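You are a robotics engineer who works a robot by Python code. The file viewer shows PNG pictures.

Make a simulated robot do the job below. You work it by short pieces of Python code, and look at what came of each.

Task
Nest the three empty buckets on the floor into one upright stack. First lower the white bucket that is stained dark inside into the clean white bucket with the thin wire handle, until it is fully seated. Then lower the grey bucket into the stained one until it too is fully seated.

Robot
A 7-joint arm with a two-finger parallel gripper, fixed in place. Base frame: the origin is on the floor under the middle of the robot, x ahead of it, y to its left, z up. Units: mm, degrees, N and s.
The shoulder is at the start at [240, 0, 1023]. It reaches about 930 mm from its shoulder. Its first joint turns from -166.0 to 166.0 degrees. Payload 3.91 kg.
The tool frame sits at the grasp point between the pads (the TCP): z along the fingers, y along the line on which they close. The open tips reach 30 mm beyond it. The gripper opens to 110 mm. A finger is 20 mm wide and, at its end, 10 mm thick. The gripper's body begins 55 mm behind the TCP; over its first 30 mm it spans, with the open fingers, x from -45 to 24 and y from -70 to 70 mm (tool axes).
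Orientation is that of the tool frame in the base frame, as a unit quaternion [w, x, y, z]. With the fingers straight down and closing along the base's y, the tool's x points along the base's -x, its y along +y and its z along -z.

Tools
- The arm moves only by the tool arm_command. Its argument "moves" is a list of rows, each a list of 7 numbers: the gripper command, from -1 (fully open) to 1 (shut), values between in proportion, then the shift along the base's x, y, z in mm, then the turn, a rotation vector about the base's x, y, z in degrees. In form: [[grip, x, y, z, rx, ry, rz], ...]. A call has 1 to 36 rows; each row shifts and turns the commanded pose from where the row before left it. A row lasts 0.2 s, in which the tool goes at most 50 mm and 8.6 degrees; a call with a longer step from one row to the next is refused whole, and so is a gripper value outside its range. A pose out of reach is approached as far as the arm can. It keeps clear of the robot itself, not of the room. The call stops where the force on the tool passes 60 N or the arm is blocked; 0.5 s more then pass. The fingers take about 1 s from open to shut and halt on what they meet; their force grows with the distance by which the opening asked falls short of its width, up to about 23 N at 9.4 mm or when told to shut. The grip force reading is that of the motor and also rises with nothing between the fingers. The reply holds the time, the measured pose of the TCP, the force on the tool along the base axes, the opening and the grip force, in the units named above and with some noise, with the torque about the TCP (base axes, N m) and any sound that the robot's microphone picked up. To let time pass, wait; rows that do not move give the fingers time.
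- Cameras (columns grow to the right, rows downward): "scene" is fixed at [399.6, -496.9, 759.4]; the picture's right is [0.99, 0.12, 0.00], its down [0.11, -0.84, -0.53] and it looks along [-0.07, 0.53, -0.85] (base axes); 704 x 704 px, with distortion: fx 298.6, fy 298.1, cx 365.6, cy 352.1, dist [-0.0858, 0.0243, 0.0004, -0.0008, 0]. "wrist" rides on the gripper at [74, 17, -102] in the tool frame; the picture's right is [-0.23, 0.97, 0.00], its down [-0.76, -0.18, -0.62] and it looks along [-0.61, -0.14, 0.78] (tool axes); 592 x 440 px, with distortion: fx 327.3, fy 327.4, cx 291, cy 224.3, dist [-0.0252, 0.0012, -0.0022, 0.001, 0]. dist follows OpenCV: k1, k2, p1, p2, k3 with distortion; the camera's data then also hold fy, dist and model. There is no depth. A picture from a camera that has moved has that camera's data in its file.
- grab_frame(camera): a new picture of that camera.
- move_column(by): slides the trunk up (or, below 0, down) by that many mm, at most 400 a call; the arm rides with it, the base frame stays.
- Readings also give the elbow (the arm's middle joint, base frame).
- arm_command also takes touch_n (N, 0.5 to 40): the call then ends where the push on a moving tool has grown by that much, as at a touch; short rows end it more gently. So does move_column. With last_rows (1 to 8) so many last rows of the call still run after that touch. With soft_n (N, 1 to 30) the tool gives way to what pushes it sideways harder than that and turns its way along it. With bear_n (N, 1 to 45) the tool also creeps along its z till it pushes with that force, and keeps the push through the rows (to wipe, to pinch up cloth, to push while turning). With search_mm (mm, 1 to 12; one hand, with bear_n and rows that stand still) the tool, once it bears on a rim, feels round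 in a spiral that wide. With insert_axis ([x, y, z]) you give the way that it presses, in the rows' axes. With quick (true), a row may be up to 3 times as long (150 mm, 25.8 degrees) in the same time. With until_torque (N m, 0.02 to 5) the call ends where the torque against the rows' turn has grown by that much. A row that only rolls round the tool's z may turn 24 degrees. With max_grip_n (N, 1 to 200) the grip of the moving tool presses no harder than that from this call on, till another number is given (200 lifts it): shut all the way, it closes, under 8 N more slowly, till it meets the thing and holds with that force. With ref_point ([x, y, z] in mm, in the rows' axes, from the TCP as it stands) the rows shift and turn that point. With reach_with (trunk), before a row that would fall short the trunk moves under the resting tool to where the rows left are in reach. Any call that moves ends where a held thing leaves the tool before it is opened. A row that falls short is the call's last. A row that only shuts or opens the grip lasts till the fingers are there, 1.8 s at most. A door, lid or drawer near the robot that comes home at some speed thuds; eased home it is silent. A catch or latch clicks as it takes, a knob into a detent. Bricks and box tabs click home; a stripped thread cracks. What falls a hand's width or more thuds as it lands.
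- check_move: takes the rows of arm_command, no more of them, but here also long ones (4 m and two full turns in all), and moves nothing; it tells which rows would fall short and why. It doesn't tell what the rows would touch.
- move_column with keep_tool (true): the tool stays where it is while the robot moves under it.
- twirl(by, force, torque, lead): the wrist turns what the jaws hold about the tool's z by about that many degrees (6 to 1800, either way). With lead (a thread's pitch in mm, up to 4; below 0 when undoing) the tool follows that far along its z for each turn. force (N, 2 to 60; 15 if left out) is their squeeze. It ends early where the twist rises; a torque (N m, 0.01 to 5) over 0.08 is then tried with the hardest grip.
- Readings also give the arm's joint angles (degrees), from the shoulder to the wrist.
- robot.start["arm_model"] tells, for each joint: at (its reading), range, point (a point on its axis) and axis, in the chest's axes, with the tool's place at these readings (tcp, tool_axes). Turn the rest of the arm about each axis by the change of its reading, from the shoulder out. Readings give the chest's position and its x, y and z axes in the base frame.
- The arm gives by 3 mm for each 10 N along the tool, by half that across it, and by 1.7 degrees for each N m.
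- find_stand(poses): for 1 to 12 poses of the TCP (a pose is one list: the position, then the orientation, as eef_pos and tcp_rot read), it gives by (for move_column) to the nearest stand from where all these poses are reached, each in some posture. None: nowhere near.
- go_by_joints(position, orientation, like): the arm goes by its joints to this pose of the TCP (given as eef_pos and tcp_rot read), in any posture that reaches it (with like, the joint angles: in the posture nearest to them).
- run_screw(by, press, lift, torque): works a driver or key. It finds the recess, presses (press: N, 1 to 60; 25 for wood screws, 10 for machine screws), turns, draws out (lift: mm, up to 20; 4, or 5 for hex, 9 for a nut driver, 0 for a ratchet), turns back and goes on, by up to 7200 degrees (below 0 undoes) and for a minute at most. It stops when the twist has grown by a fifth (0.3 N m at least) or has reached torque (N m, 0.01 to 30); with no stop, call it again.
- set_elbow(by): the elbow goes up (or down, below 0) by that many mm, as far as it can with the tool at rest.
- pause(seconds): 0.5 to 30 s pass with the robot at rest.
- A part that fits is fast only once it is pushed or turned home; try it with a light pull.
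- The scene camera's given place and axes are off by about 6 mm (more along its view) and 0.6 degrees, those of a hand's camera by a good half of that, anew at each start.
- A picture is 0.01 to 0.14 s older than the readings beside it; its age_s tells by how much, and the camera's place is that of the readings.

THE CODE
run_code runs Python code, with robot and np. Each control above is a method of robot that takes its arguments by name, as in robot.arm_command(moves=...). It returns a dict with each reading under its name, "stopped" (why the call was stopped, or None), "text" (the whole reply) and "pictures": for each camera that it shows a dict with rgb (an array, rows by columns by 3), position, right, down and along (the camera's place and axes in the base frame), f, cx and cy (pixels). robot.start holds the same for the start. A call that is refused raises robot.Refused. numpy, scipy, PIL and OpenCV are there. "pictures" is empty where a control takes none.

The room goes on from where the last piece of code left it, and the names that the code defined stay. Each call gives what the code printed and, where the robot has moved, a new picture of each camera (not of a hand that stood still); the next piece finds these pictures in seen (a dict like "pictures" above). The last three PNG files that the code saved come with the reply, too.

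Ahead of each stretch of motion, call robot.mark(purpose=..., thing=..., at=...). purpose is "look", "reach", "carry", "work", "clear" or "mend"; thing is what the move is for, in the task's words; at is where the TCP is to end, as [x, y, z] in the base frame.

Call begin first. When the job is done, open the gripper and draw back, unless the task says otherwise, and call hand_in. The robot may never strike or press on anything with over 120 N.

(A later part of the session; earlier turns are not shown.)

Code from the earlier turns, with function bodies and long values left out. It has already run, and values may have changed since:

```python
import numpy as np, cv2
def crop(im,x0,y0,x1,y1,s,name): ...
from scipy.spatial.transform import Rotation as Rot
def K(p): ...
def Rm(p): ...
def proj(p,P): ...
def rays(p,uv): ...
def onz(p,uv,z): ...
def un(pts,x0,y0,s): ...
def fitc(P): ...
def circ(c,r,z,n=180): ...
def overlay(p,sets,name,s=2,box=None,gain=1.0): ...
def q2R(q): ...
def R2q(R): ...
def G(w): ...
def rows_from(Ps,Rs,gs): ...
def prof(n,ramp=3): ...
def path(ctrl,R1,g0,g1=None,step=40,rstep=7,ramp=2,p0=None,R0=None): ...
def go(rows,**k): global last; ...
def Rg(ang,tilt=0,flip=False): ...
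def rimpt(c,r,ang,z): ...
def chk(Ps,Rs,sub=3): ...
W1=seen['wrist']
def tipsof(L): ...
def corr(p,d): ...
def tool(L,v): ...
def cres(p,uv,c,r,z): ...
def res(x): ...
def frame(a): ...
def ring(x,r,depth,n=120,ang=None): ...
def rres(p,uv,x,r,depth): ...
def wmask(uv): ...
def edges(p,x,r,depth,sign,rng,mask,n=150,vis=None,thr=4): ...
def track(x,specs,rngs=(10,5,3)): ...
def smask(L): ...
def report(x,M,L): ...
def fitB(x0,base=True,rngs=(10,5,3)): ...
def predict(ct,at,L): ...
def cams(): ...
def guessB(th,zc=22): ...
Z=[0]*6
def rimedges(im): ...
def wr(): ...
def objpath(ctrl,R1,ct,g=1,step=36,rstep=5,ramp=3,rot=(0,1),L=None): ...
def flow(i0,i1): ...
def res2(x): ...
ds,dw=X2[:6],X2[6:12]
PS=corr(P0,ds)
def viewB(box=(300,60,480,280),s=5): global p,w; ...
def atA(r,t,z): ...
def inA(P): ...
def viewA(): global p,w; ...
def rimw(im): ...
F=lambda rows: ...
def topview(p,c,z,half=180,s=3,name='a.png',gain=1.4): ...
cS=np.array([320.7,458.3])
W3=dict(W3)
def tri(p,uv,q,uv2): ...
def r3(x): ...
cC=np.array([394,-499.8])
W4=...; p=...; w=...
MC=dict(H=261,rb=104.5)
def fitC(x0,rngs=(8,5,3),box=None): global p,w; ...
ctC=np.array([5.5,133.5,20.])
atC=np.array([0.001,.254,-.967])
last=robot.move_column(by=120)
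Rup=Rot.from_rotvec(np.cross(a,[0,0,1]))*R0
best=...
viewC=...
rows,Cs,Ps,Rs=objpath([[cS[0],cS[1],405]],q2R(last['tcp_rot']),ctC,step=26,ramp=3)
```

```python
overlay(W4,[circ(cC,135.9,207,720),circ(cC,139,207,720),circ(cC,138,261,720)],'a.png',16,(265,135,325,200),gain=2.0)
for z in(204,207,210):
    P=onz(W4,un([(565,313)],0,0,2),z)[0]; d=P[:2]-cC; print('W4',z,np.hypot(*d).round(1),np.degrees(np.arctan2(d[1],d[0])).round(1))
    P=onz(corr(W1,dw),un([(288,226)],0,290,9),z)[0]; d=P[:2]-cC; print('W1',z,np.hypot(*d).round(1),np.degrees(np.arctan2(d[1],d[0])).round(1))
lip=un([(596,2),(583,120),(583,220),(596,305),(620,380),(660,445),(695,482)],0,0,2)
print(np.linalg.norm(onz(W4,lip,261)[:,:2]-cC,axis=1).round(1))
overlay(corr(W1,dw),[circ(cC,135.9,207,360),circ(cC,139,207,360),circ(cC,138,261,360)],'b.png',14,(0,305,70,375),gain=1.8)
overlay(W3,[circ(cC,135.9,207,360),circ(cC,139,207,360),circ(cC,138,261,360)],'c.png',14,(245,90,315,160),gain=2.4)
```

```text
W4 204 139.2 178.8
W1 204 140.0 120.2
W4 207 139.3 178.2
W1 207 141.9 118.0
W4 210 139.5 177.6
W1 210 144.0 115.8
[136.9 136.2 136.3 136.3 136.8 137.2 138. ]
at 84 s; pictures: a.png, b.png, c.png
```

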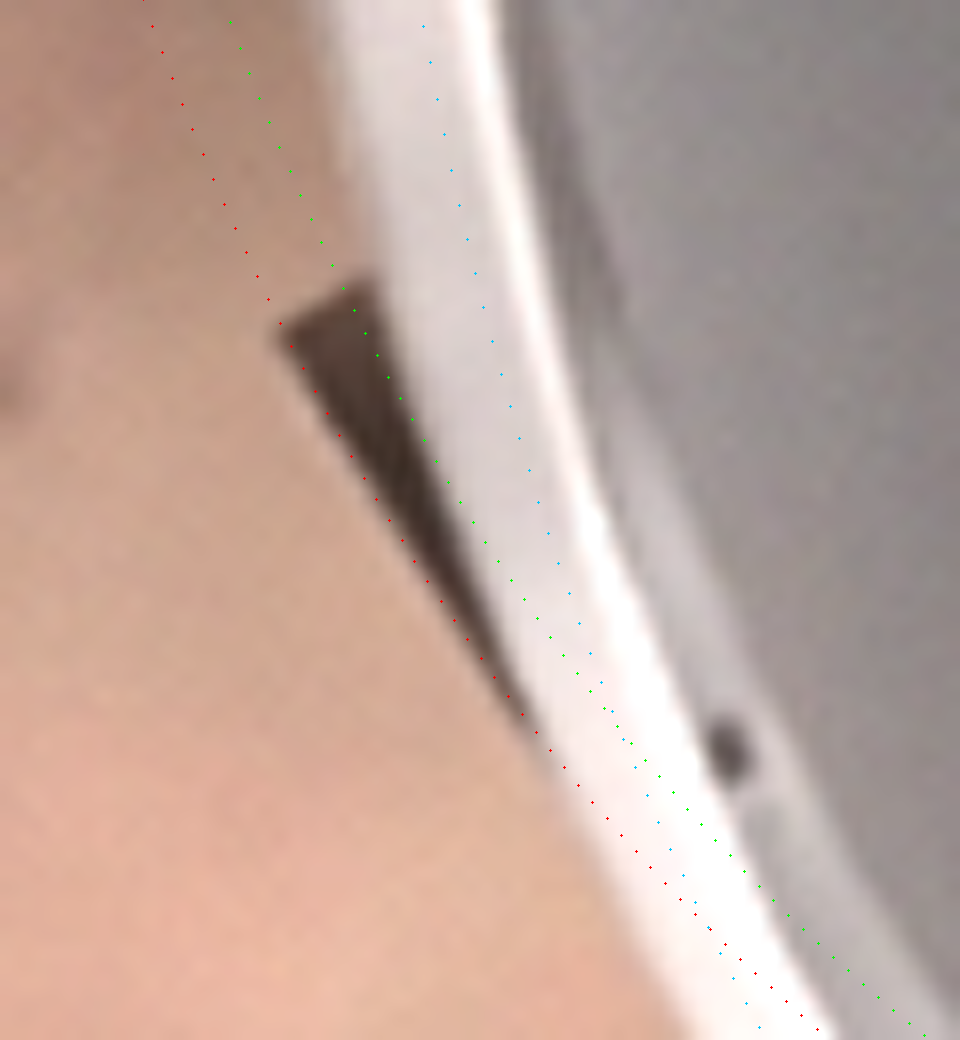

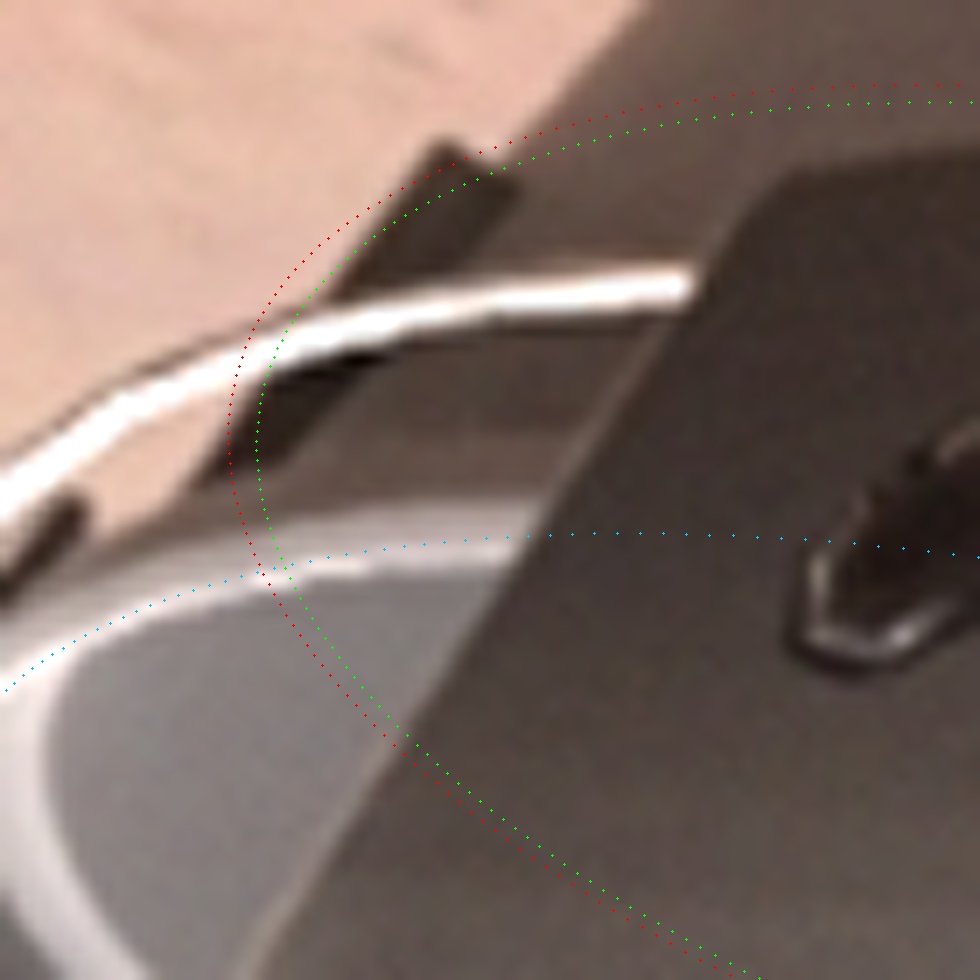

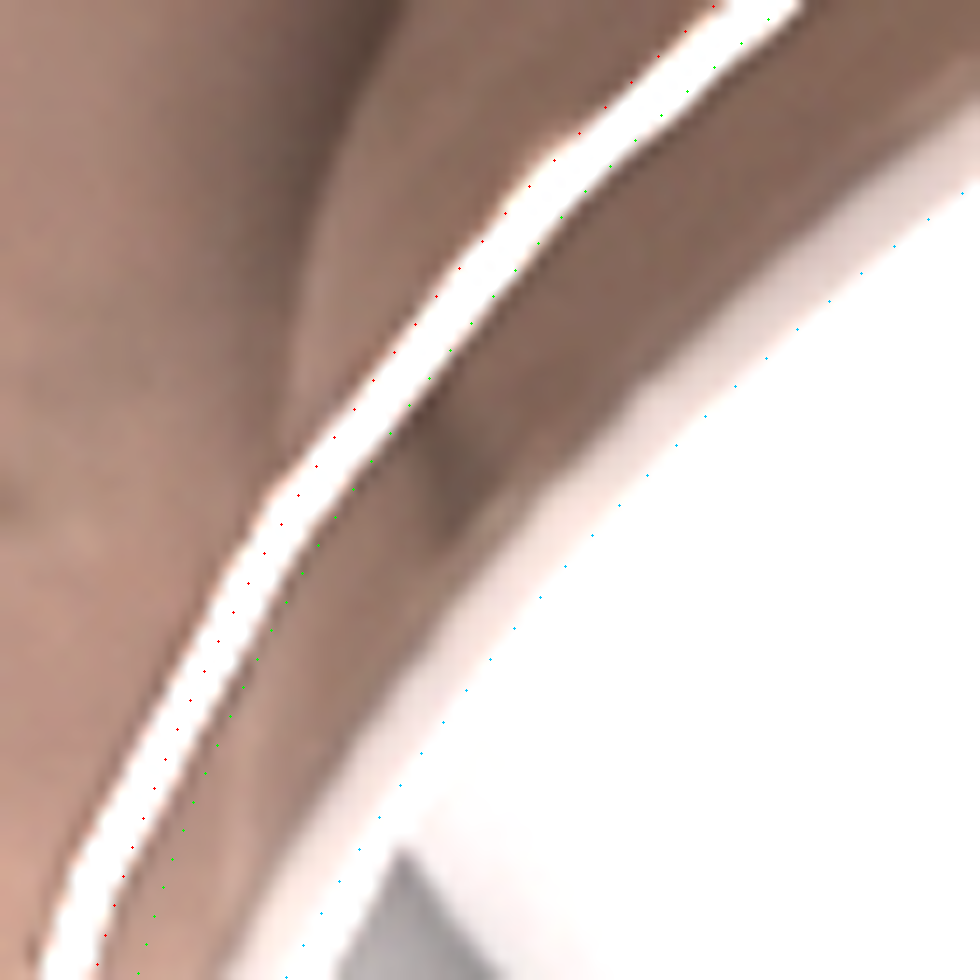

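```python
p,w=cams()
lip=un([(598,2),(582,100),(574,200),(574,300),(585,400)],0,0,2); bo=un([(424,10),(424,100),(436,200),(460,300),(497,390)],0,0,2)
for z in(390,392,394): 
    d=onz(w,lip,z)[:,:2]-cS; print(z,(np.linalg.norm(d,axis=1)-136.5).round(1),np.degrees(np.arctan2(d[:,1],d[:,0])).round())
for z in(338,332):
    d=onz(w,bo,z)[:,:2]-cS; print('B',z,(np.linalg.norm(d,axis=1)-150.4).round(1),np.degrees(np.arctan2(d[:,1],d[:,0])).round())
p['rgb']=np.mean([robot.grab_frame(camera='scene')['pictures']['scene']['rgb'].astype(float) for i in range(5)],0).astype(np.uint8)
overlay(p,[circ(cS,135.9,338,90),circ(cS,139.2,391.5,90),circ(cS,129.5,338,90)],'a.png',9,(322,105,442,205),gain=1.5)
```

```text
390 [-2.8 -3.  -3.3 -3.4 -3.2] [-85. -80. -75. -69. -61.]
392 [-2.3 -2.5 -2.8 -3.  -2.9] [-85. -81. -75. -69. -62.]
394 [-1.7 -1.9 -2.3 -2.5 -2.6] [-85. -81. -76. -70. -62.]
B 338 [ 0.4  0.1 -0.7 -1.3 -1.6] [-83. -77. -70. -62. -52.]
B 332 [ 0.1 -0.2 -0.9 -1.2 -1. ] [-83. -77. -70. -61. -50.]
at 84 s; pictures: a.png
```

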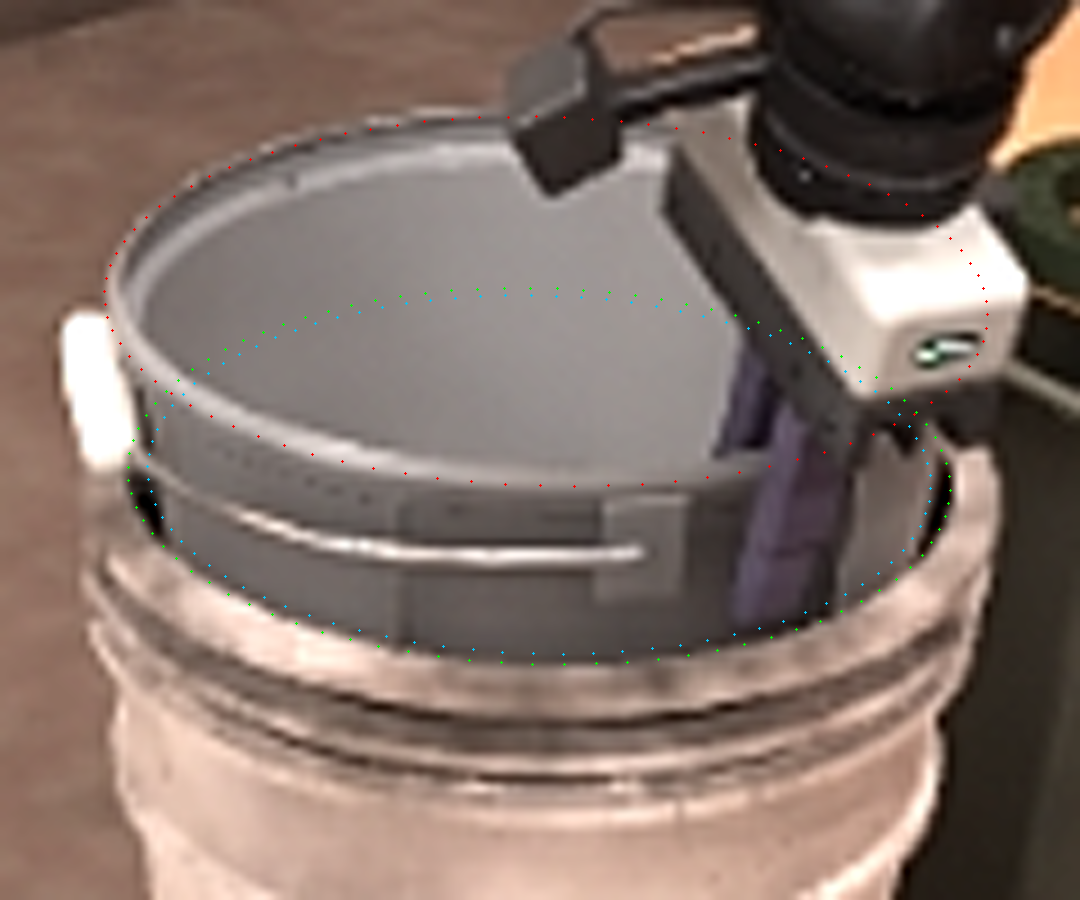

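```python
R0=q2R(last['tcp_rot']); ex=R0.apply([1,0,0]); aS=np.degrees(np.arctan2(ex[1],ex[0]))+90
e2=np.array([np.cos(np.radians(aS)),np.sin(np.radians(aS)),0]); dR=(Rg(aS,13.4)*Rg(aS,14.7).inv()).as_rotvec(degrees=True)
go(F([[1]+list(e2*.6+[0,0,-.7])+list(dR/2)]*2+[[1]+Z]*2))
if np.hypot(*last['torque'][:2])<.3 and last['ft_force'][2]>-2.5:
    robot.mark(purpose='clear',thing='grey bucket',at=[500.,230.,520.])
    go([[G(36)]+Z,[G(36)]+Z])
p,w=cams(); overlay(p,[circ(cS,135.9,338,90),circ(cS,139.2,391.5,90)],'b.png',9,(322,105,442,205),gain=1.5)
overlay(w,[circ(cS,150.4,338,300),circ(cS,136.5,391.5,300),circ(cS,101.5,136.5)],'a.png',2,gain=1.4)
```

```text
t: 85.2
eef_pos: [399.1, 347.0, 376.8]
tcp_rot: [-0.038, -0.277, 0.952, 0.12]
ft_force: [-0.6, 0.0, 0.2]
mean force: [-0.46, 0.38, -0.17]
torque: [-0.1, -0.27, 0.06]
grip_width: 9.9
finger_force: 22.9
joint angles: [-12.1, -2.6, -43.9, 75.0, 12.5, -67.9, 19.2]
elbow: [245.7, 27.2, 711.2]
joints allow a turn about the tool's z of: [150.0, -190.0]
trunk travel left (down, up): [-589.0, 93.0]
chest position: [139.8, 0.5, 1074.3]
chest axes: [[1.0, 0.0, 0.0], [0.0, 1.0, 0.0], [0.0, 0.0, 1.0]]
t: 86.4
eef_pos: [398.1, 348.5, 374.2]
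tcp_rot: [-0.036, -0.278, 0.954, 0.112]
ft_force: [0.3, -0.2, 0.0]
mean force: [0.03, -0.45, 1.11]
torque: [0.0, 0.01, 0.01]
grip_width: 35.5
finger_force: 0.0
joint angles: [-12.6, -2.2, -44.4, 74.5, 11.5, -68.0, 20.6]
elbow: [245.2, 27.9, 713.8]
joints allow a turn about the tool's z of: [150.0, -190.0]
trunk travel left (down, up): [-589.0, 93.0]
chest position: [139.8, 0.5, 1074.2]
chest axes: [[1.0, 0.0, 0.0], [0.0, 1.0, 0.0], [0.0, 0.0, 1.0]]
at 86 s; pictures: scene, wrist, b.png, a.png
```

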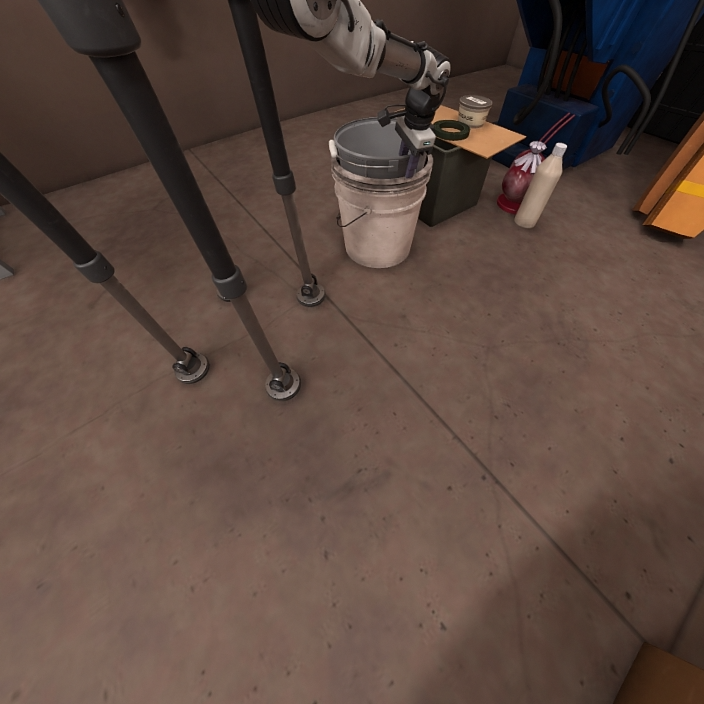

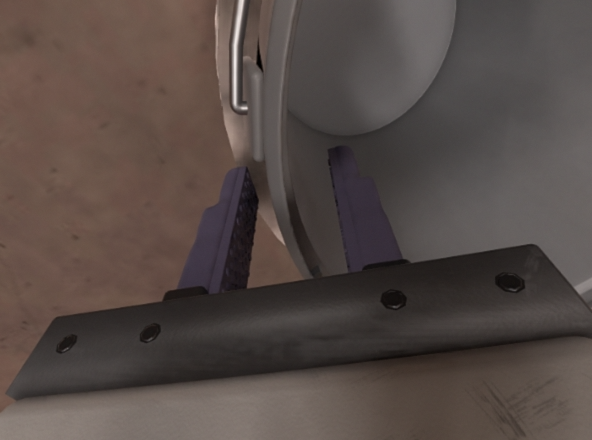

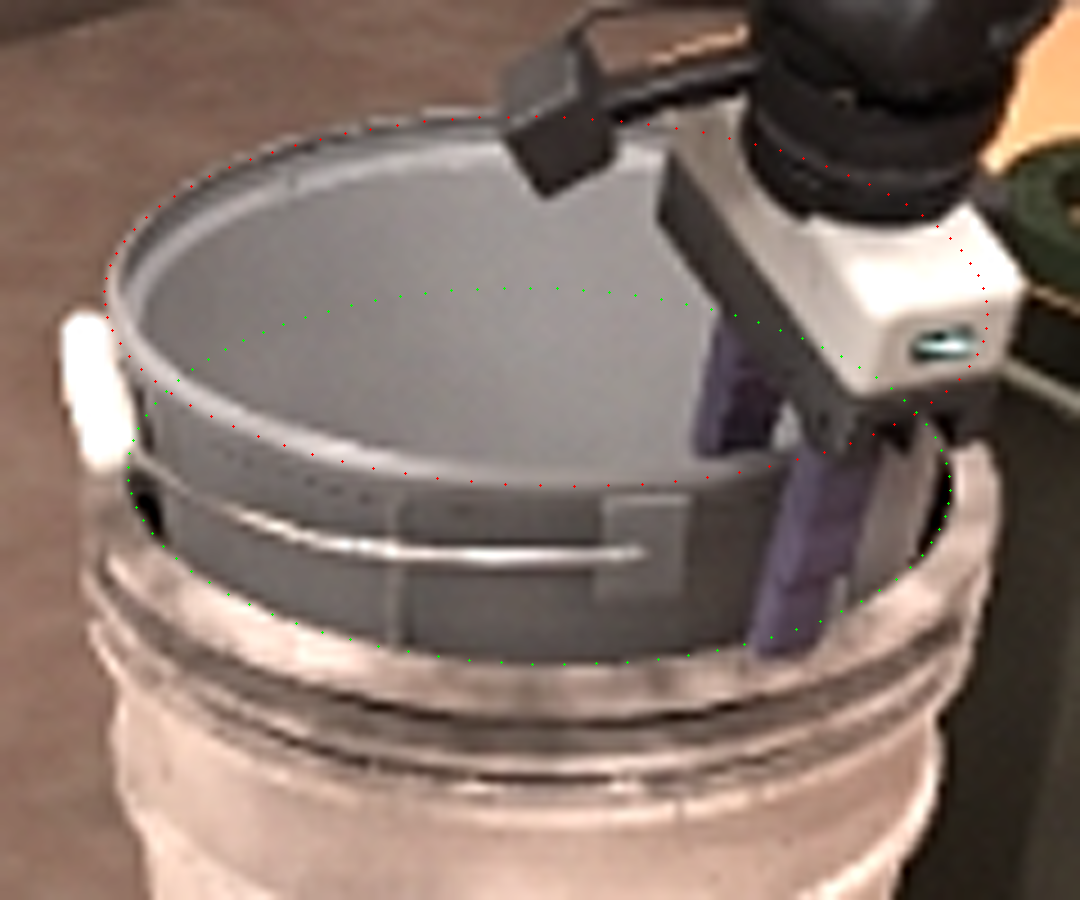

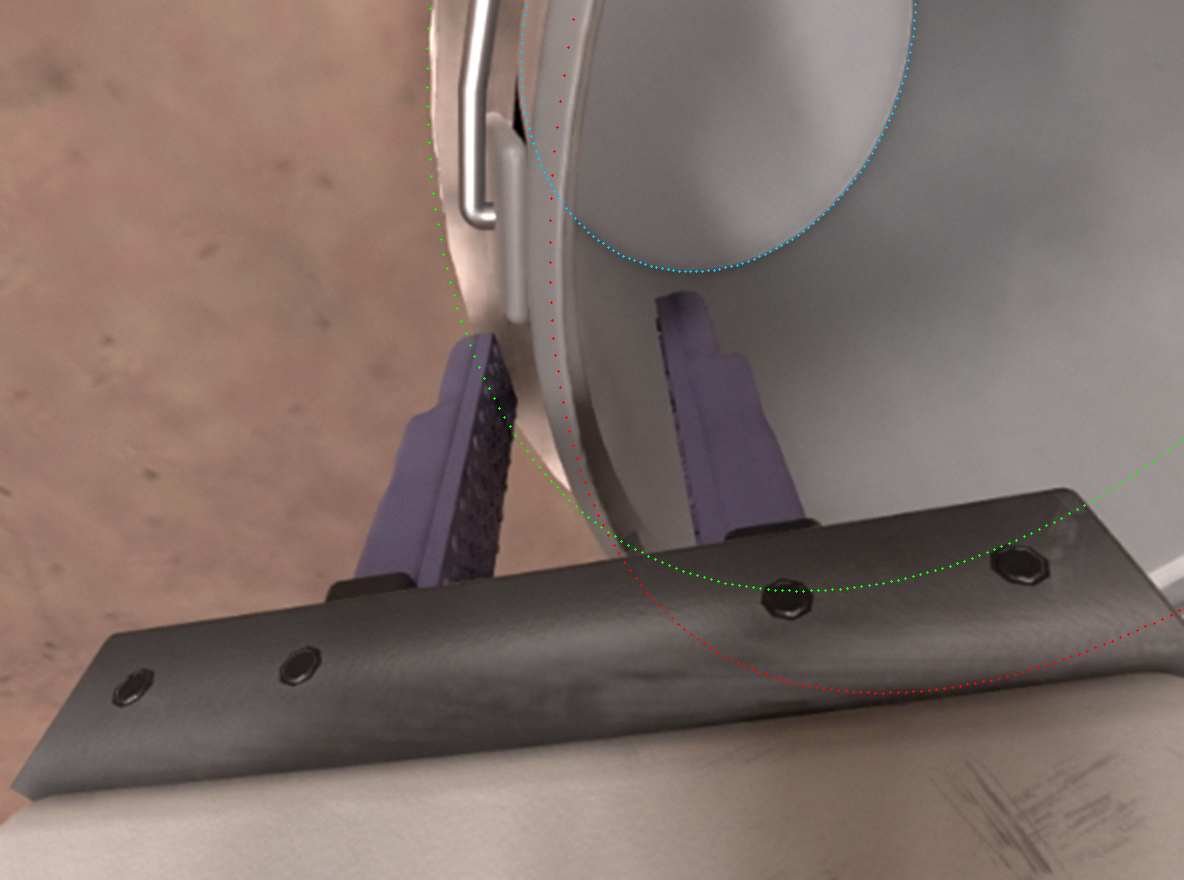

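```python
R0=q2R(last['tcp_rot']); end=np.array([460.,262.,540.])
rows=path([tool(last,[0,0,-80]),tool(last,[0,0,-140]),end],R0,G(36),step=28,ramp=2)
zz=last['eef_pos'][2]
for r_ in rows:
    if zz>435: r_[0]=-1.
    zz+=r_[3]
t=robot.check_move(moves=rows)['text'];print(t)
if t.startswith('every'):
    robot.mark(purpose='clear',thing='grey bucket',at=list(map(float,end)))
    go(rows+[[-1]+Z])
p,w=cams(); overlay(p,[circ(cS,150.4,338,60),circ(cS,139.2,392,60),circ((317,461),124.4,3,60)],'b.png',6,(312,105,452,275),gain=1.35)
overlay(w,[circ(cS,150.4,338,120),circ(cS,138,392,120),circ(cS,101.5,137,90)],'a.png',2,gain=1.4)
```

```text
every row is in reach
t: 88.9
eef_pos: [459.9, 261.6, 541.7]
tcp_rot: [-0.034, -0.278, 0.953, 0.114]
ft_force: [1.2, -0.3, -0.2]
torque: [0.03, 0.03, -0.02]
grip_width: 109.9
finger_force: 0.0
joint angles: [-6.8, -12.2, -29.6, 110.3, 7.9, -98.9, 4.5]
elbow: [187.6, 11.4, 717.6]
joints allow a turn about the tool's z of: [100.0, -180.0]
trunk travel left (down, up): [-589.0, 93.0]
chest position: [139.8, 0.5, 1074.2]
chest axes: [[1.0, 0.0, 0.0], [0.0, 1.0, 0.0], [0.0, 0.0, 1.0]]
at 89 s; pictures: scene, wrist, b.png, a.png
```

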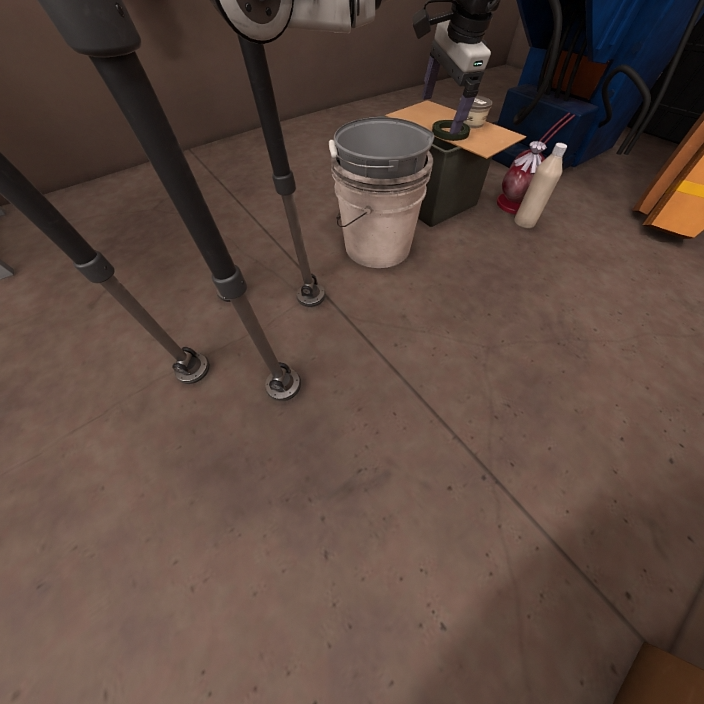

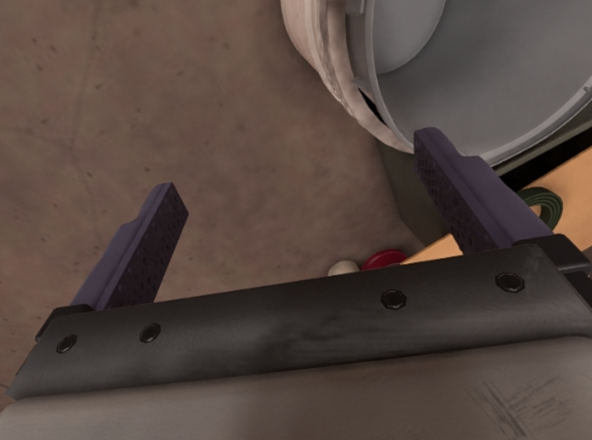

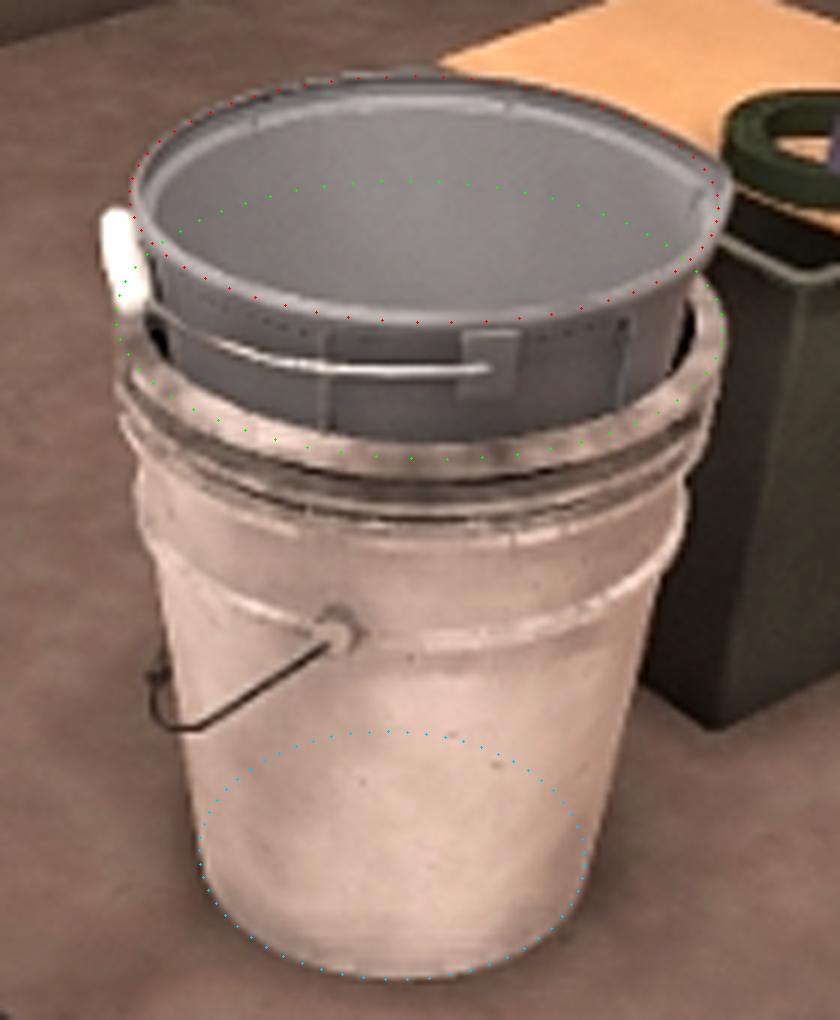

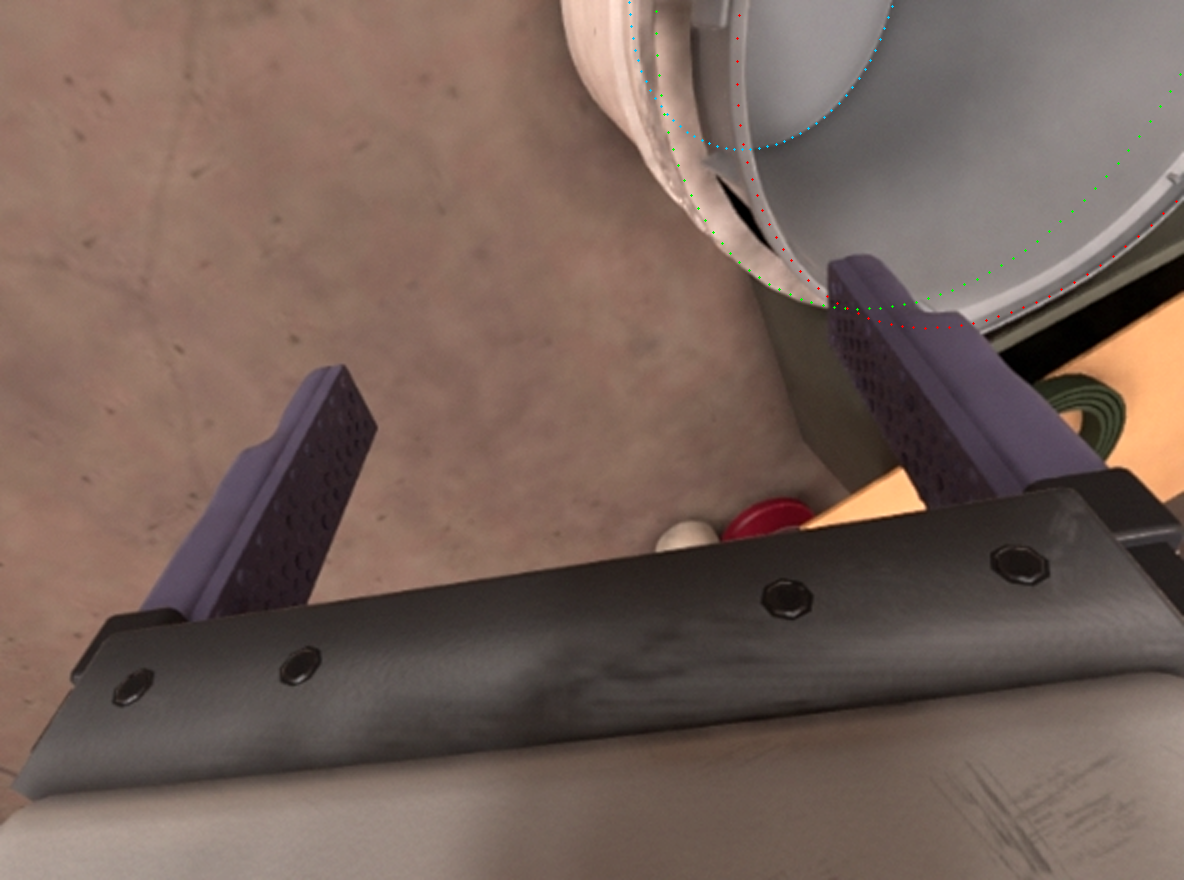

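Request:
hand_in()

```text
Handed in.
```

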